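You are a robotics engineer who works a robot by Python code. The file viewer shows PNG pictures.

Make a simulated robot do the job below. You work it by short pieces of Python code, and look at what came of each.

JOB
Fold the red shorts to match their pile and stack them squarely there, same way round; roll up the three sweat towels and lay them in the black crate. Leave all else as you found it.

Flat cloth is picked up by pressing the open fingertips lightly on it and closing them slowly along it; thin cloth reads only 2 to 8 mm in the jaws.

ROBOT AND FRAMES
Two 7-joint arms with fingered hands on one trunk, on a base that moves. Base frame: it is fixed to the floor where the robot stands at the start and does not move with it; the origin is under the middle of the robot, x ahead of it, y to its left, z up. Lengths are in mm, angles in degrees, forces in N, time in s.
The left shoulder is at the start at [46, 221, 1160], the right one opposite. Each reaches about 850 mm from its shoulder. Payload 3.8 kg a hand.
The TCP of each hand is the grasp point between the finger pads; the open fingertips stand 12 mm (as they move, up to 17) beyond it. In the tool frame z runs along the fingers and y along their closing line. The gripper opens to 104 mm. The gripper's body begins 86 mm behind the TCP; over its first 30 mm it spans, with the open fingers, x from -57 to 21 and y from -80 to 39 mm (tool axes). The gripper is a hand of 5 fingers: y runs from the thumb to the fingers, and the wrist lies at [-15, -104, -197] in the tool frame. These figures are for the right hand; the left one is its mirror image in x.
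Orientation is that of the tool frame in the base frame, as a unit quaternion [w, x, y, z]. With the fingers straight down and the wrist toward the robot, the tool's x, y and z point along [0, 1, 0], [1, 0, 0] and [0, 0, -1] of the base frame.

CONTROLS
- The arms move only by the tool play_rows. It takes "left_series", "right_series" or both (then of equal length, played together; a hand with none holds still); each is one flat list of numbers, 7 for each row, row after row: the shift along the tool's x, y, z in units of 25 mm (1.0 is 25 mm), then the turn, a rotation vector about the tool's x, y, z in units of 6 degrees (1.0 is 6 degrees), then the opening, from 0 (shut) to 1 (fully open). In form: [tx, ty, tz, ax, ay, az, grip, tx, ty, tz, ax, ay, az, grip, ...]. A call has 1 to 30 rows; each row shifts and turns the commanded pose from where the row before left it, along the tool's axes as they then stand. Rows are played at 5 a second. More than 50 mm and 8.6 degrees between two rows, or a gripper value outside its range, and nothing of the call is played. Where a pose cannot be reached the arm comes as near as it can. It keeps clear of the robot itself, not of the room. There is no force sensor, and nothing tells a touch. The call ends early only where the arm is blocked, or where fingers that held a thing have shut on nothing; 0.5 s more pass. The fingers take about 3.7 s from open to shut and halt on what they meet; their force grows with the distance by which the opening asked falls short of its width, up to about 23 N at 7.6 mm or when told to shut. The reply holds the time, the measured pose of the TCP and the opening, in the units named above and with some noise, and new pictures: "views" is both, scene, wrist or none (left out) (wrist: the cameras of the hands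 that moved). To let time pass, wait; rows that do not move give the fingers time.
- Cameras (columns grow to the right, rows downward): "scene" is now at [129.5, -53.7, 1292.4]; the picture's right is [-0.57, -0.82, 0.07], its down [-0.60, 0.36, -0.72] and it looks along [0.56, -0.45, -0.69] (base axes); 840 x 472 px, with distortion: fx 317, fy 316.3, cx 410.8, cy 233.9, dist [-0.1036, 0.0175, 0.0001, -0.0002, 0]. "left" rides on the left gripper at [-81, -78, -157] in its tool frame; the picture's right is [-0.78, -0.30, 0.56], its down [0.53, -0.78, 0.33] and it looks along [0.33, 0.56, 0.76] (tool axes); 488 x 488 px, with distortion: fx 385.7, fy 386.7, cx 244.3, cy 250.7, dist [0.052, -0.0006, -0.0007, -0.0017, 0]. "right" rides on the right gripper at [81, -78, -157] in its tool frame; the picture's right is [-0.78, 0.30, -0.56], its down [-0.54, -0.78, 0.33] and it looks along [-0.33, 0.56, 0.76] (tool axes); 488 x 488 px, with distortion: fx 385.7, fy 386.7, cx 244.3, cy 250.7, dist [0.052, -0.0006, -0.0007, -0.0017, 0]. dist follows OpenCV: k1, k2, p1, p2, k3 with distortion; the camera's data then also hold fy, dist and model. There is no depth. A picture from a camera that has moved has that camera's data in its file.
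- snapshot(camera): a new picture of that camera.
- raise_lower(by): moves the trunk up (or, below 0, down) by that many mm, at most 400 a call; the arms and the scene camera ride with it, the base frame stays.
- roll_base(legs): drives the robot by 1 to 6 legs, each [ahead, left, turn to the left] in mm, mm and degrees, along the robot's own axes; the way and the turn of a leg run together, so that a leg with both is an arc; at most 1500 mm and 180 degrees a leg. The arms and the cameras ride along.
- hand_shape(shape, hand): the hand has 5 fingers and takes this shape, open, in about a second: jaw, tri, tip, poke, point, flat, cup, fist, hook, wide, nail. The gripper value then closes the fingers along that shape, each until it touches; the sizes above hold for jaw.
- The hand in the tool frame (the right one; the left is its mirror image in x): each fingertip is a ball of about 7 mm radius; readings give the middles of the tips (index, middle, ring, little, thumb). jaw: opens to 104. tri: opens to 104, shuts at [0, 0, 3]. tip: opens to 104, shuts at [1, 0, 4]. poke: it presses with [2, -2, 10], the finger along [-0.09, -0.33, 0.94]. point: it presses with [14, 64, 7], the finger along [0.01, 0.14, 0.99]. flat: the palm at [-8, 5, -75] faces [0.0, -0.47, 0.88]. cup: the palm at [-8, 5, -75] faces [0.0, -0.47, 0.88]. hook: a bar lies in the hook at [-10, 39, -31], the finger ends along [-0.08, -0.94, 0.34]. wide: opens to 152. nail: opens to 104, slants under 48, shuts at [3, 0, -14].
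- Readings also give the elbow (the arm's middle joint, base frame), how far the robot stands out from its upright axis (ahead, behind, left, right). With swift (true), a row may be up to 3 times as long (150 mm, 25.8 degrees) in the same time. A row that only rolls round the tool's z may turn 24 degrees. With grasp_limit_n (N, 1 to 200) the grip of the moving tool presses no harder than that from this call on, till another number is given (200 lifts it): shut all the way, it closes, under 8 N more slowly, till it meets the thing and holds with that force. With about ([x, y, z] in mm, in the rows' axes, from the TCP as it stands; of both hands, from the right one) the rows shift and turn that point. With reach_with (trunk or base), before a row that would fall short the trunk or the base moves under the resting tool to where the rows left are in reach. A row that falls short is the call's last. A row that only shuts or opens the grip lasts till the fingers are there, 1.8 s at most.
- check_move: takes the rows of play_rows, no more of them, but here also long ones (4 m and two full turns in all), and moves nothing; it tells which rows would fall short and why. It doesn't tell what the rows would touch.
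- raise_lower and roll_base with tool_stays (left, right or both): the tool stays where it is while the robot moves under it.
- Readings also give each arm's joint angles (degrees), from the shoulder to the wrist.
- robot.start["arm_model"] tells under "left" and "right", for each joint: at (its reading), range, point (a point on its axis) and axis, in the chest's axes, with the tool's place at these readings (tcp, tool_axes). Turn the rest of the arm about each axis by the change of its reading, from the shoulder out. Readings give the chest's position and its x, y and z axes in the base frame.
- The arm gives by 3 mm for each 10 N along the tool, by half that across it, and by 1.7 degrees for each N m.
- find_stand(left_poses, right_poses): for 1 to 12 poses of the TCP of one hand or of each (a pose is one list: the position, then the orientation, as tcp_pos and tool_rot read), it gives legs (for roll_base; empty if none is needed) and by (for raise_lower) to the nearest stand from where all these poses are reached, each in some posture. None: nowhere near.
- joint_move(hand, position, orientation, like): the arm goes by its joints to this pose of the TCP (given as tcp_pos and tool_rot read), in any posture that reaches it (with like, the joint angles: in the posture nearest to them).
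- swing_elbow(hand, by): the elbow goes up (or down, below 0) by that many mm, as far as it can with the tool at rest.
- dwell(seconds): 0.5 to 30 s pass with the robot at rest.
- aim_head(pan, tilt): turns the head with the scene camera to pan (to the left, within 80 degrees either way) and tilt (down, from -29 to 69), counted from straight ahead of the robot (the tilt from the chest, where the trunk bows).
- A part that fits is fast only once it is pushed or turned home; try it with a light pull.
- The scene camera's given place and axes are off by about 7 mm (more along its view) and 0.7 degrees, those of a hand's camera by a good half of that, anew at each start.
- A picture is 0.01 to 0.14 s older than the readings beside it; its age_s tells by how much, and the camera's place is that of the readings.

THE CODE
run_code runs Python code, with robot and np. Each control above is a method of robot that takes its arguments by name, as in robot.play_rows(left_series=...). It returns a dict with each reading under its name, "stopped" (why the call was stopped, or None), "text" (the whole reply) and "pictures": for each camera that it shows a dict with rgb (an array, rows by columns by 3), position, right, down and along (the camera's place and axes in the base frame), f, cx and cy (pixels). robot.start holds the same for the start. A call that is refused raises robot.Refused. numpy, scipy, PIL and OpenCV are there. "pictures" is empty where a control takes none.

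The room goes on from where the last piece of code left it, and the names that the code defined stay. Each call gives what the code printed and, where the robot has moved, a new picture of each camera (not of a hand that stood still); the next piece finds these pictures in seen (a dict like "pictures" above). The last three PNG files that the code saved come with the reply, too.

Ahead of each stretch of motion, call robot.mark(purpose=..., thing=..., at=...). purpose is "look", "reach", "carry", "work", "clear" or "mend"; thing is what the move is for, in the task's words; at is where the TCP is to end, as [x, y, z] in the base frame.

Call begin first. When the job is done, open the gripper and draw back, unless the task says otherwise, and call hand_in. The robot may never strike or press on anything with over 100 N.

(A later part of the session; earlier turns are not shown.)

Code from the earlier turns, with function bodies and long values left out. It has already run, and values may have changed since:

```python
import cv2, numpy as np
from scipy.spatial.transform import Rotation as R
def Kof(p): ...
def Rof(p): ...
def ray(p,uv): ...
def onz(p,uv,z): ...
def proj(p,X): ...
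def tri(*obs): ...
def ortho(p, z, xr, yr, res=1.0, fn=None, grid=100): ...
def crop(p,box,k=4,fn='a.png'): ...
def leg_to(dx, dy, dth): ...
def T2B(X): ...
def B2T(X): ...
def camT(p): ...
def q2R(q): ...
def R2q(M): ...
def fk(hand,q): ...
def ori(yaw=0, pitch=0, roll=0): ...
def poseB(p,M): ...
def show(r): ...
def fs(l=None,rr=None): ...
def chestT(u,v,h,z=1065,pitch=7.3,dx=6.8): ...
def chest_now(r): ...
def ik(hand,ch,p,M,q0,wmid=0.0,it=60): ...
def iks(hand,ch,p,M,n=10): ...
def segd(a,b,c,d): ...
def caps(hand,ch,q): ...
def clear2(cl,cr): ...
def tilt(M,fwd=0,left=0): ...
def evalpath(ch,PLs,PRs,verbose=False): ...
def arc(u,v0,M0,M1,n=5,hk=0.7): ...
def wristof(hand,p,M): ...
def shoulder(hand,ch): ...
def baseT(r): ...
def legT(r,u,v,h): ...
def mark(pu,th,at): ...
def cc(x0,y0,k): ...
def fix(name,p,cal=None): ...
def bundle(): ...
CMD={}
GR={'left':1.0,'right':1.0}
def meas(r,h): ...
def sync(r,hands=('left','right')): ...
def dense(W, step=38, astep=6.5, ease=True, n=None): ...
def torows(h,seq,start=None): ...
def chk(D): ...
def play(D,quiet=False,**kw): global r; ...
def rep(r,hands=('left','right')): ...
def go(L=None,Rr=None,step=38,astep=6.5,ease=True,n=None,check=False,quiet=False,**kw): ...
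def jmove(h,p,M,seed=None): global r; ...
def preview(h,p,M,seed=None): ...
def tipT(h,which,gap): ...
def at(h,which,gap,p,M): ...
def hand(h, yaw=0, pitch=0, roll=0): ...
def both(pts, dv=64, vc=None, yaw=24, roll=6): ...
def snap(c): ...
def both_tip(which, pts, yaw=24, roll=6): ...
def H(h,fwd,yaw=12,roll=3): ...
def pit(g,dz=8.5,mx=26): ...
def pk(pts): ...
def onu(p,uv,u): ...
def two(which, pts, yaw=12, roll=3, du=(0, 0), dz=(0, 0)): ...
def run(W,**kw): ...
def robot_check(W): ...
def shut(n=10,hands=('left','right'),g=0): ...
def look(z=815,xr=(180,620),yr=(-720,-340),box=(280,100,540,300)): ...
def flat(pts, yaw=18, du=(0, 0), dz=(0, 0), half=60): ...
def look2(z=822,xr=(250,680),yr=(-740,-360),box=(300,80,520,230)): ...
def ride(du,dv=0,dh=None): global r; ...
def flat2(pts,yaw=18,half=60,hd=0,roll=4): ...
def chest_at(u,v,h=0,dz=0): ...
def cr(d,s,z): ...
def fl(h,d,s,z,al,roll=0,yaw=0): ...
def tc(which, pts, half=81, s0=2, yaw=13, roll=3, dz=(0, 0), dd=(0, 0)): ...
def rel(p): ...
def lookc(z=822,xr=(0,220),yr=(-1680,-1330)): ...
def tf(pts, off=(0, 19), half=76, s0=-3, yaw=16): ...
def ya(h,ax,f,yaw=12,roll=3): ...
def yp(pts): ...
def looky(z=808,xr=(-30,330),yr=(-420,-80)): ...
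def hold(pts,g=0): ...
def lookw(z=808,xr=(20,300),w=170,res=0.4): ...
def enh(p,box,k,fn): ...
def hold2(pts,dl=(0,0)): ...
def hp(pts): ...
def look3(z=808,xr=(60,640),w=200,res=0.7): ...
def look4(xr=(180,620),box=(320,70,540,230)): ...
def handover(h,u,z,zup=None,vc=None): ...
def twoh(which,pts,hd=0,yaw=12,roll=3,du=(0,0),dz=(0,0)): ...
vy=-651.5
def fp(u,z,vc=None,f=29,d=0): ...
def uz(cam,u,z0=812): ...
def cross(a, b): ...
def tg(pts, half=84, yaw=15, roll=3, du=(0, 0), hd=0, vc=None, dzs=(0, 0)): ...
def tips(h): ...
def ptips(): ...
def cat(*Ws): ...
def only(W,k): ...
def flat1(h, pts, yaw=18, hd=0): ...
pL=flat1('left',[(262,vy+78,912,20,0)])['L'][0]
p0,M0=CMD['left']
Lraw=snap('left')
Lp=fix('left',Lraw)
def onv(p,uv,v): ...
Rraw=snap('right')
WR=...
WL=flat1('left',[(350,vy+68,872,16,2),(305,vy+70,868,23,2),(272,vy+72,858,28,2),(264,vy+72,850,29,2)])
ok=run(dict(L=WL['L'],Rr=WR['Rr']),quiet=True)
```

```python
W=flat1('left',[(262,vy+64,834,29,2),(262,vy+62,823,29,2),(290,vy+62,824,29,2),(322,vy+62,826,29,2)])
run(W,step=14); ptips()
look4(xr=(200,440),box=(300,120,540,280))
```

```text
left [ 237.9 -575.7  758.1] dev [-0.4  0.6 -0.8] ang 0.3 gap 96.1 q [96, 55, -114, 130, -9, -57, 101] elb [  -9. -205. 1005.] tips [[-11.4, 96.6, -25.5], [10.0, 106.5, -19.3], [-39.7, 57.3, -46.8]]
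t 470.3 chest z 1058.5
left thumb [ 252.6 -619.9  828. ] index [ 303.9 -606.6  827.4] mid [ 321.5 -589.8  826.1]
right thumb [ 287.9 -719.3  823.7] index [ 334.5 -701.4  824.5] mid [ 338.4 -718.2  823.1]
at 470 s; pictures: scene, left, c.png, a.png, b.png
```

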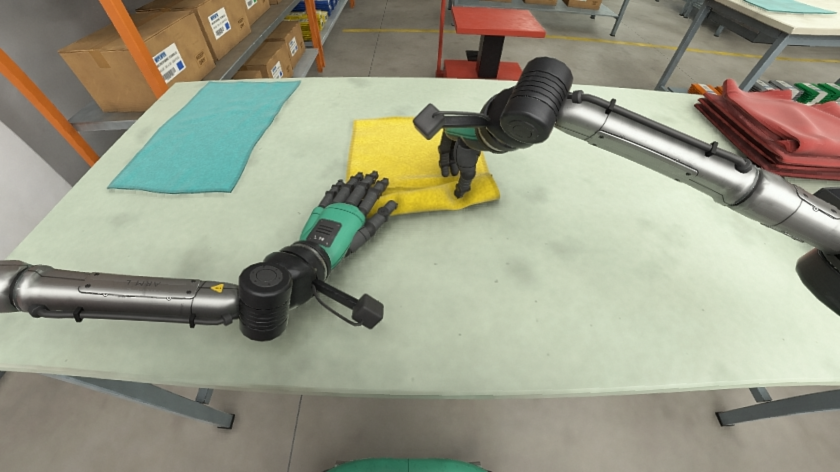

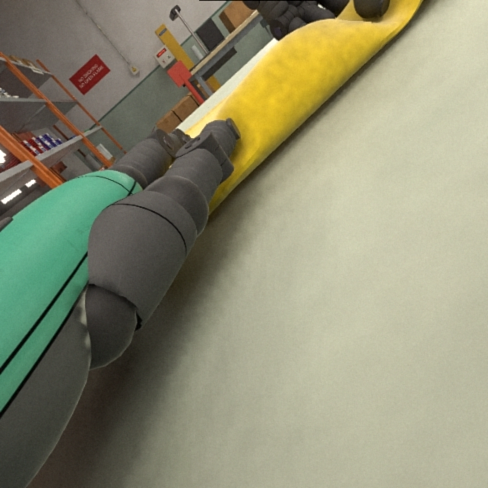

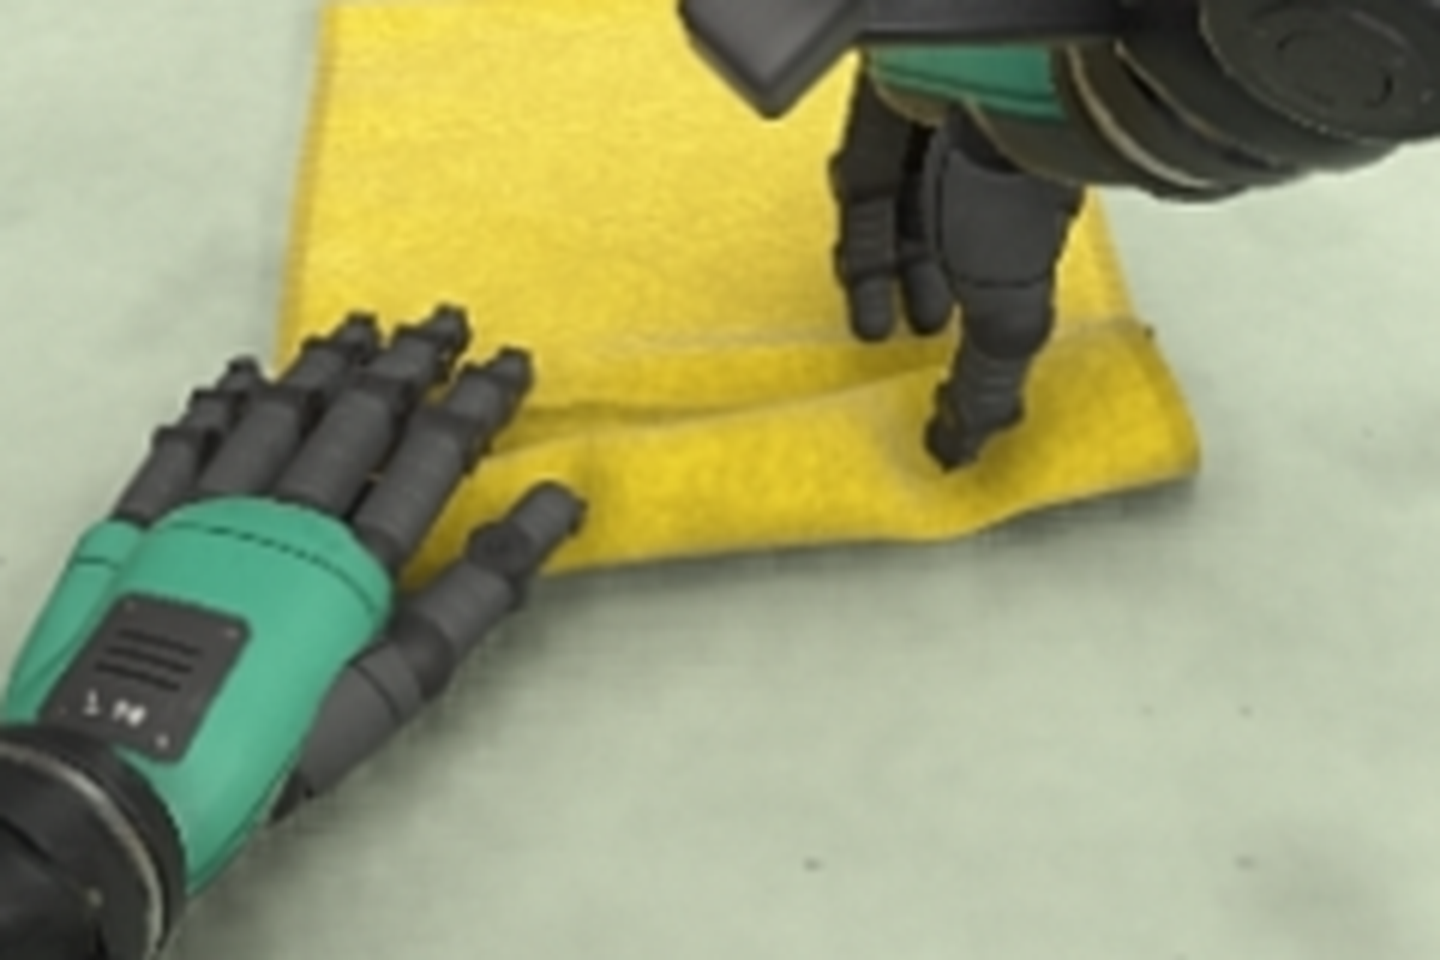

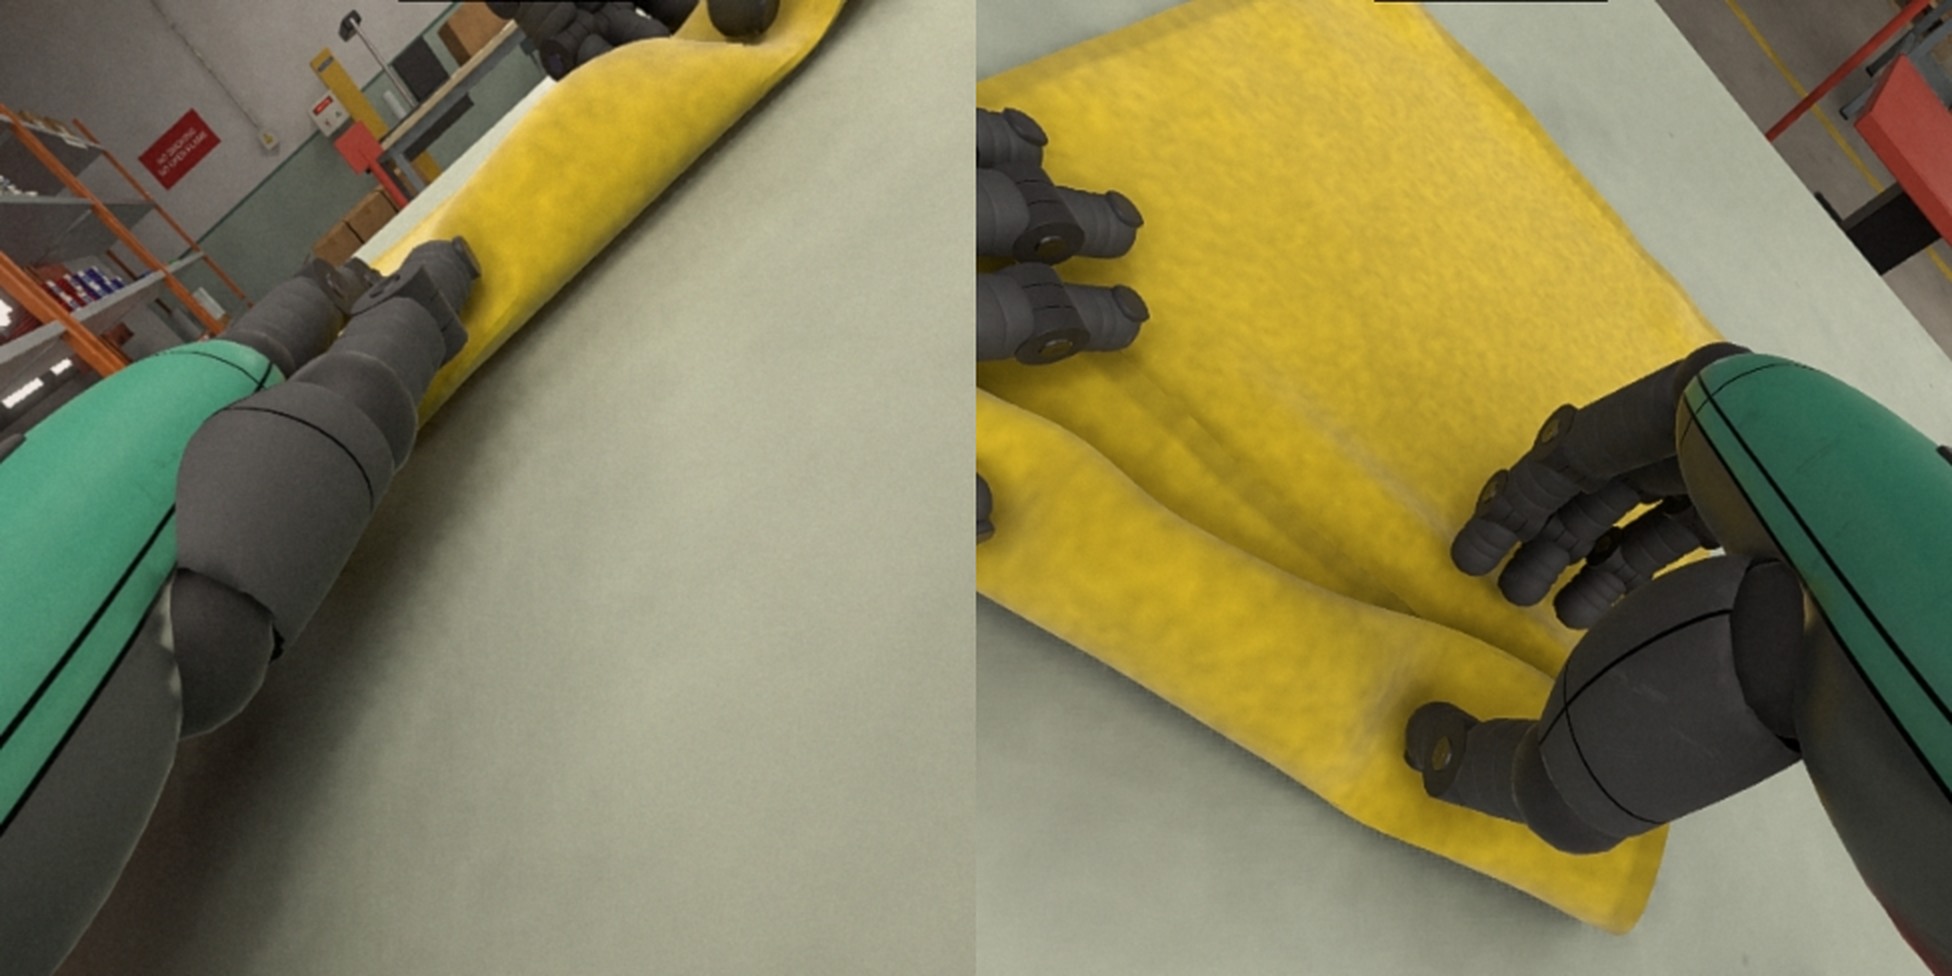

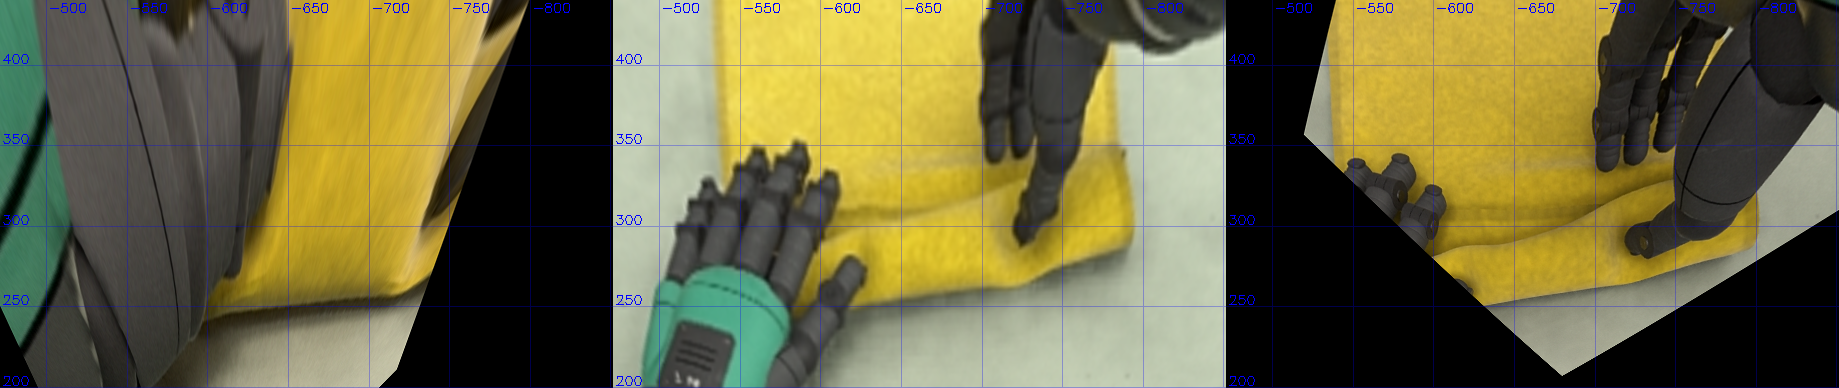

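```python
W=flat1('left',[(342,vy+61,825,29,2),(364,vy+60,825.5,29,2)])
run(W,step=14); ptips()
look4(xr=(200,440),box=(300,120,540,280))
```

```text
left [ 279.4 -578.1  757.9] dev [-0.8  0.2 -0.5] ang 0.2 gap 96.1 q [97, 51, -113, 122, -6, -52, 101] elb [   5. -218. 1009.] tips [[-11.4, 96.6, -25.5], [10.0, 106.5, -19.3], [-41.1, 56.7, -46.8]]
t 471.7 chest z 1058.8
left thumb [ 293.1 -623.3  827.6] index [ 345.3 -608.9  827.4] mid [ 362.9 -592.1  826.1]
right thumb [ 287.9 -719.6  823.5] index [ 334.5 -701.6  824.3] mid [ 338.4 -718.4  822.9]
at 472 s; pictures: scene, left, c.png, a.png, b.png
```

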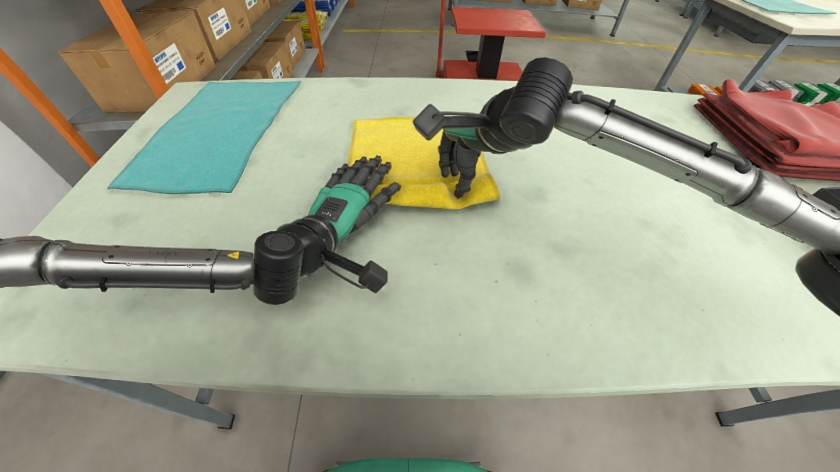

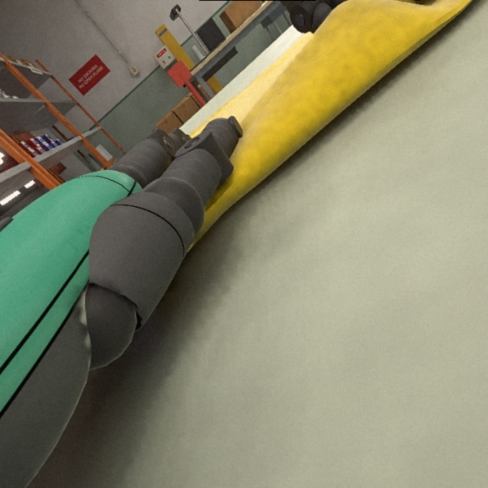

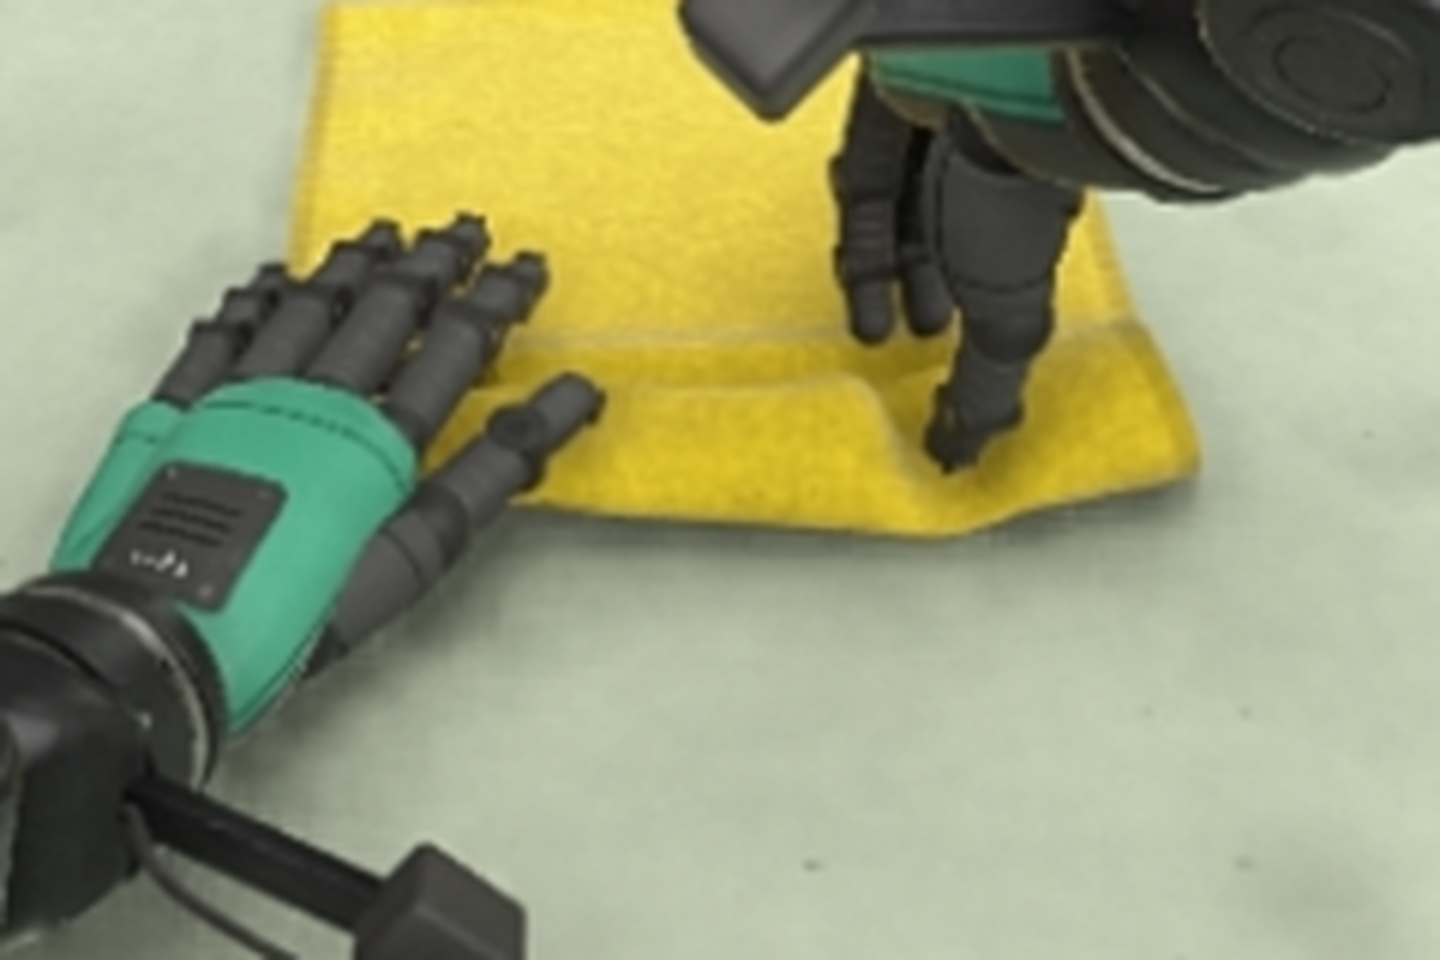

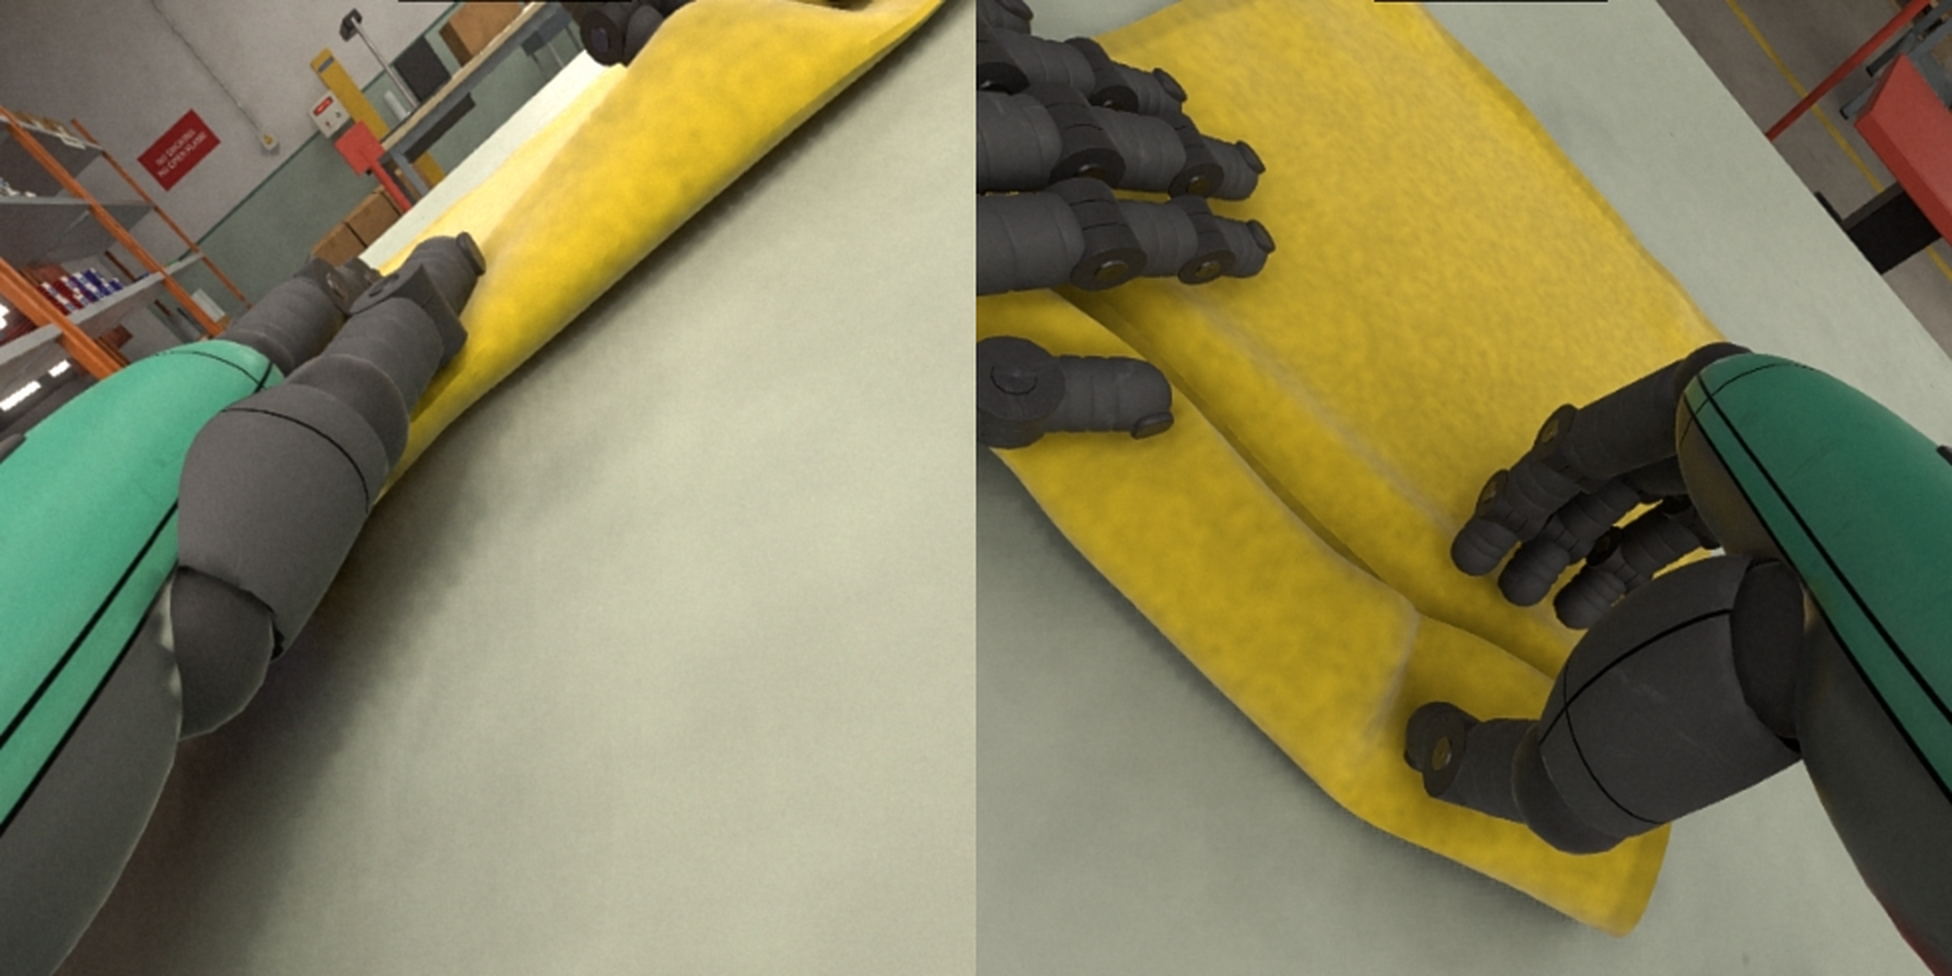

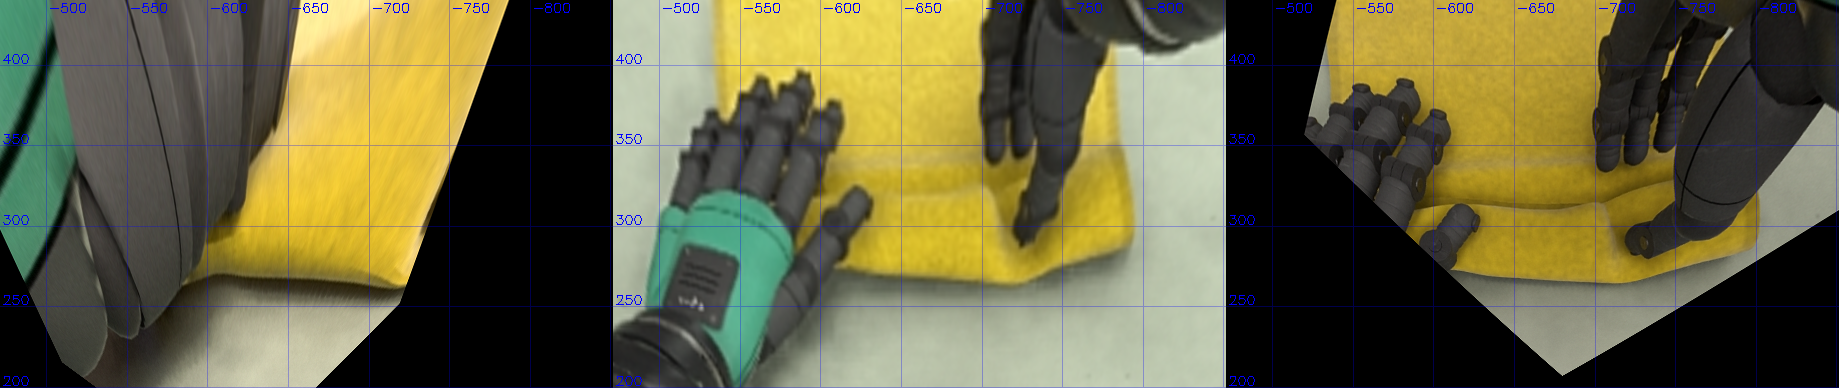

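```python
pR=flat1('right',[(335,vy-62,908,18,2)])['Rr'][0]; p0,M0=CMD['right']
mark('reach','yellow sweat towel',pR[0])
ok=run(dict(Rr=[(p0+[-2,0,24],M0,40),(pR[0],pR[1],60)]),quiet=True)
if ok:
    r=robot.hand_shape(shape='flat',hand='right'); GR['right']=1.0
look4(xr=(200,440),box=(300,120,540,280)); ptips()
```

```text
left thumb [ 293.  -622.9  827.9] index [ 345.1 -609.   827.5] mid [ 362.7 -592.3  826.2]
right thumb [ 261.3 -678.5  920.4] index [ 315.3 -696.   910.4] mid [ 332.7 -713.5  906.8]
at 475 s; pictures: scene, right, c.png, a.png, b.png
```

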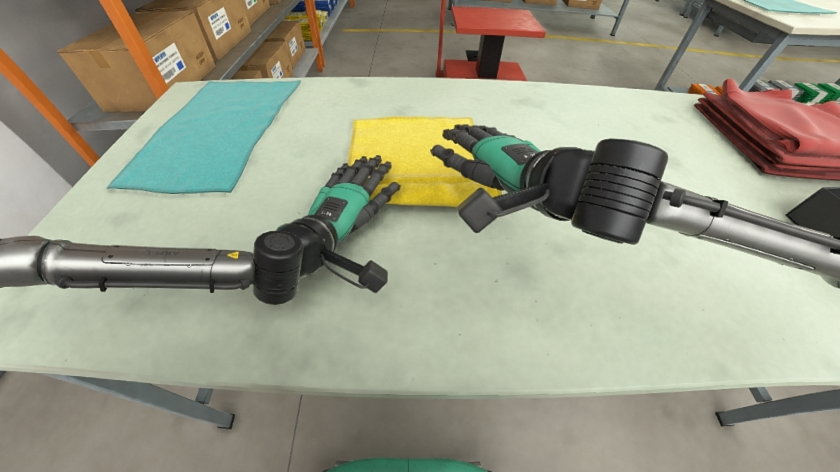

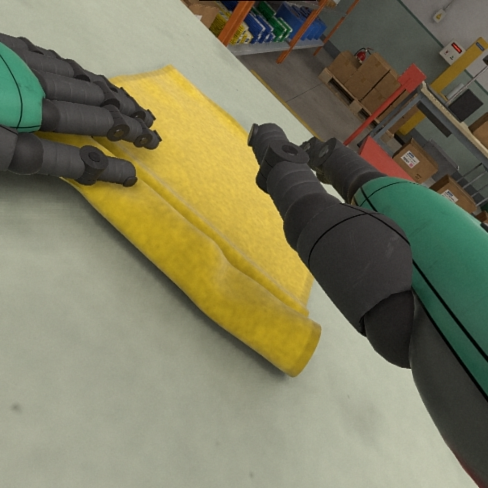

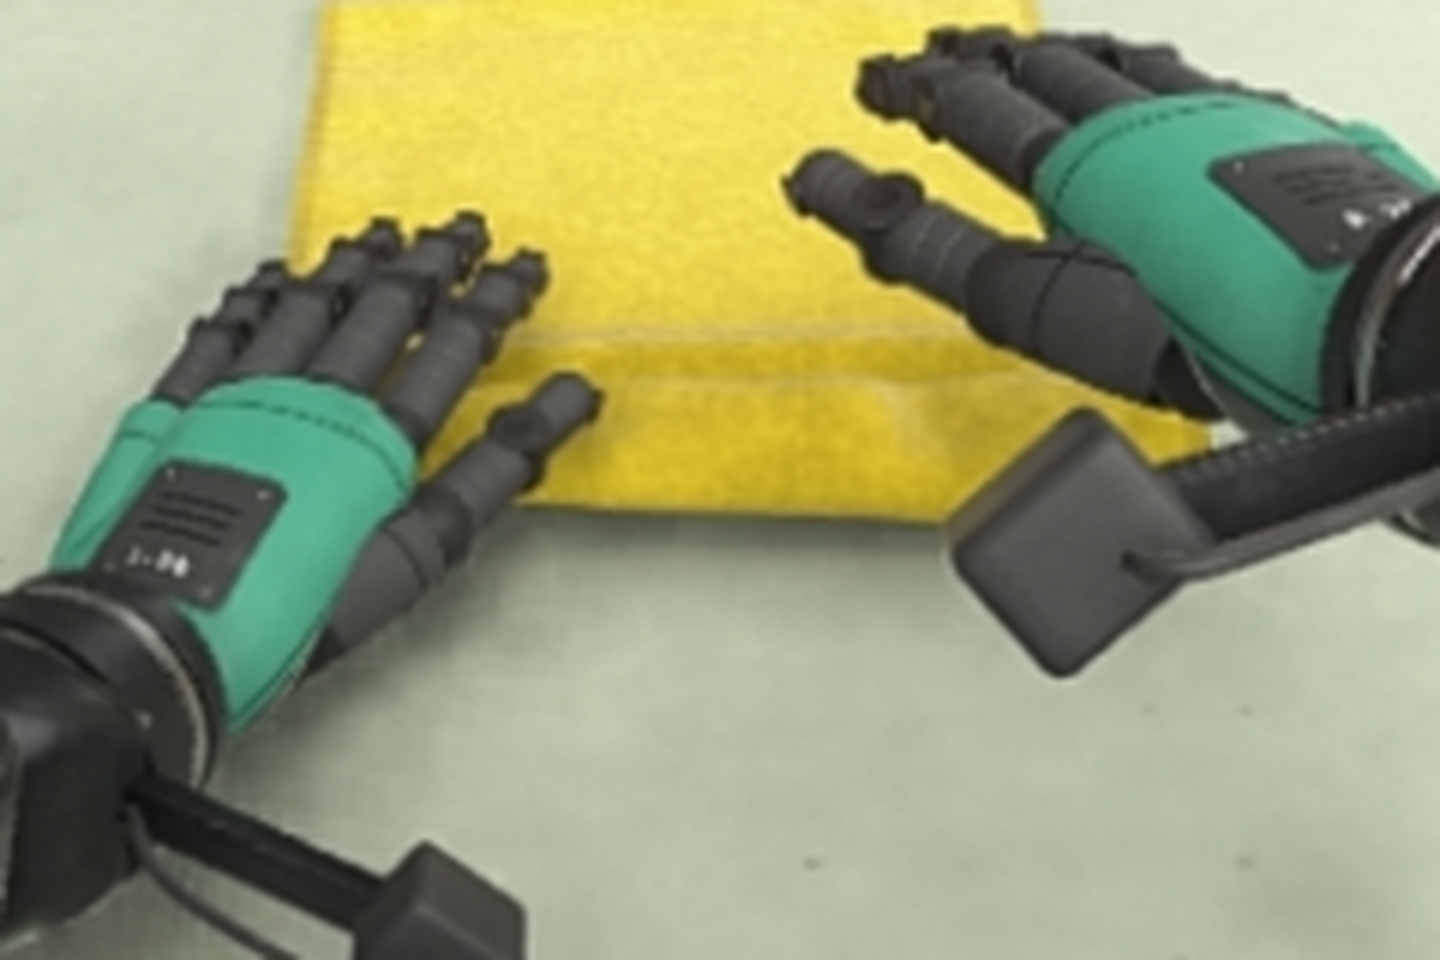

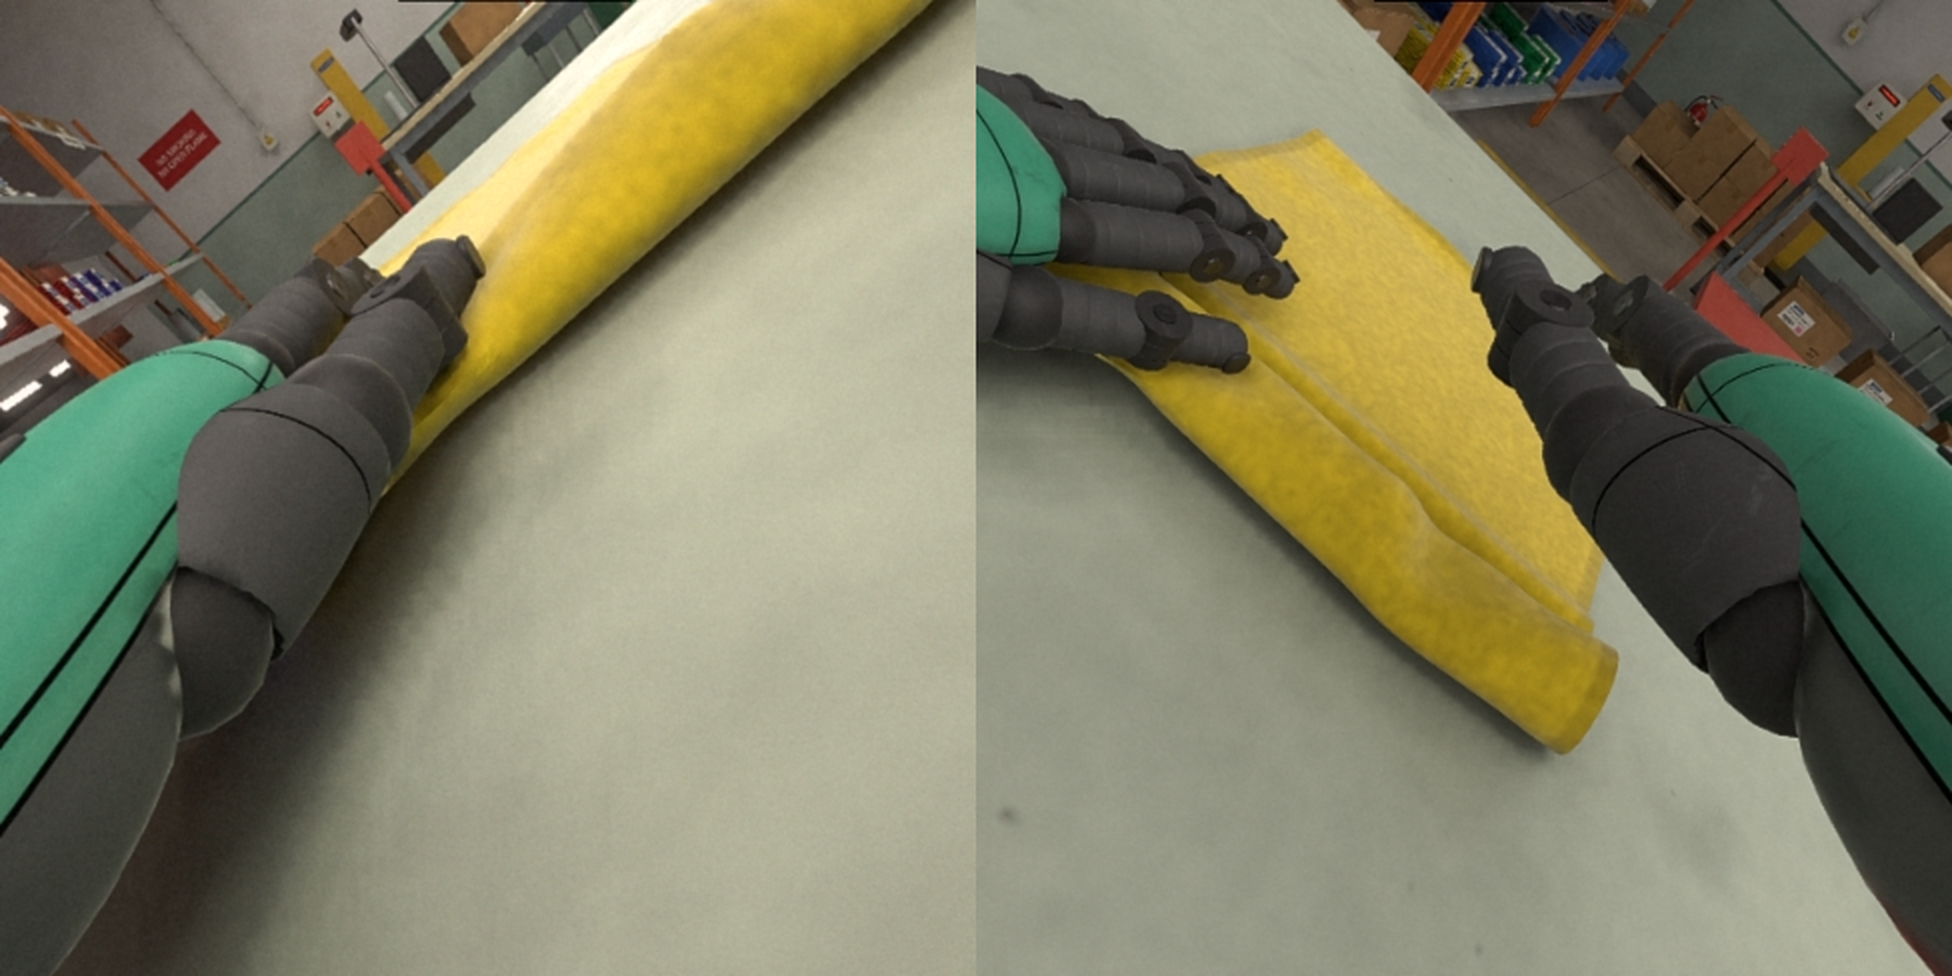

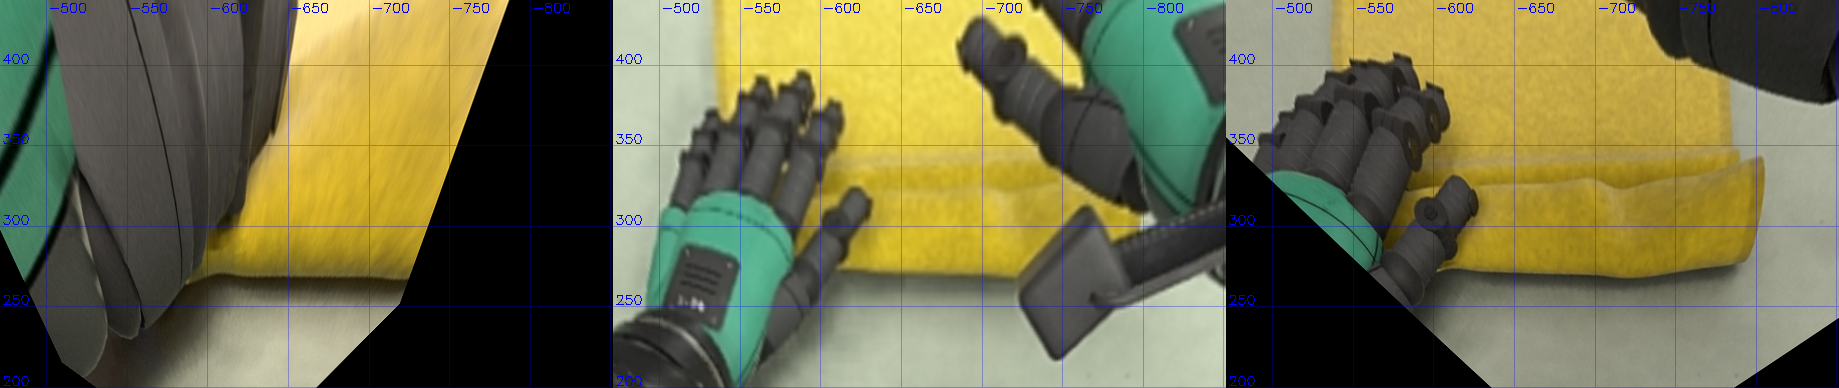

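```python
W=flat1('right',[(326,-718,860,26,2),(324,-719,838,29,2),(326,-719,826.5,29,2)])
run(W,quiet=True)
def both(pts,vl=-591,vr=-719,f=29,ro=2):
    # (uL,uR,zL,zR)
    return dict(L=flat1('left',[(a,vl,c,f,ro) for a,b,c,d in pts])['L'],Rr=flat1('right',[(b,vr,d,f,ro) for a,b,c,d in pts])['Rr'])
W=both([(404,364,826,827),(444,402,827,828)])
mark('work','yellow sweat towel',W['L'][-1][0])
run(W,step=14); ptips()
look4(xr=(230,470),box=(300,100,540,260))
```

```text
left [ 359.7 -577.9  759.9] dev [-0.6 -0.1  0. ] ang 0.3 gap 96.1 q [99, 44, -110, 105, 0, -42, 99] elb [  31. -244. 1012.] tips [[-11.4, 96.6, -25.5], [10.0, 106.5, -19.3], [-41.1, 56.8, -47.6]]
right [ 317.3 -732.4  761.5] dev [-1.  -0.2  0.6] ang 0.3 gap 96.1 q [72, 53, -82, 115, 1, -45, 79] elb [  -25. -1085.   942.] tips [[11.6, 96.1, -24.6], [-10.6, 106.1, -19.3], [40.9, 56.4, -46.6]]
t 478.3 chest z 1057.4
left thumb [ 373.1 -623.2  830.2] index [ 425.5 -608.9  829.3] mid [ 443.2 -592.2  828. ]
right thumb [ 331.1 -687.7  831. ] index [ 383.3 -701.5  829.7] mid [ 400.9 -719.2  829.1]
at 478 s; pictures: scene, right, left, c.png, a.png, b.png
```

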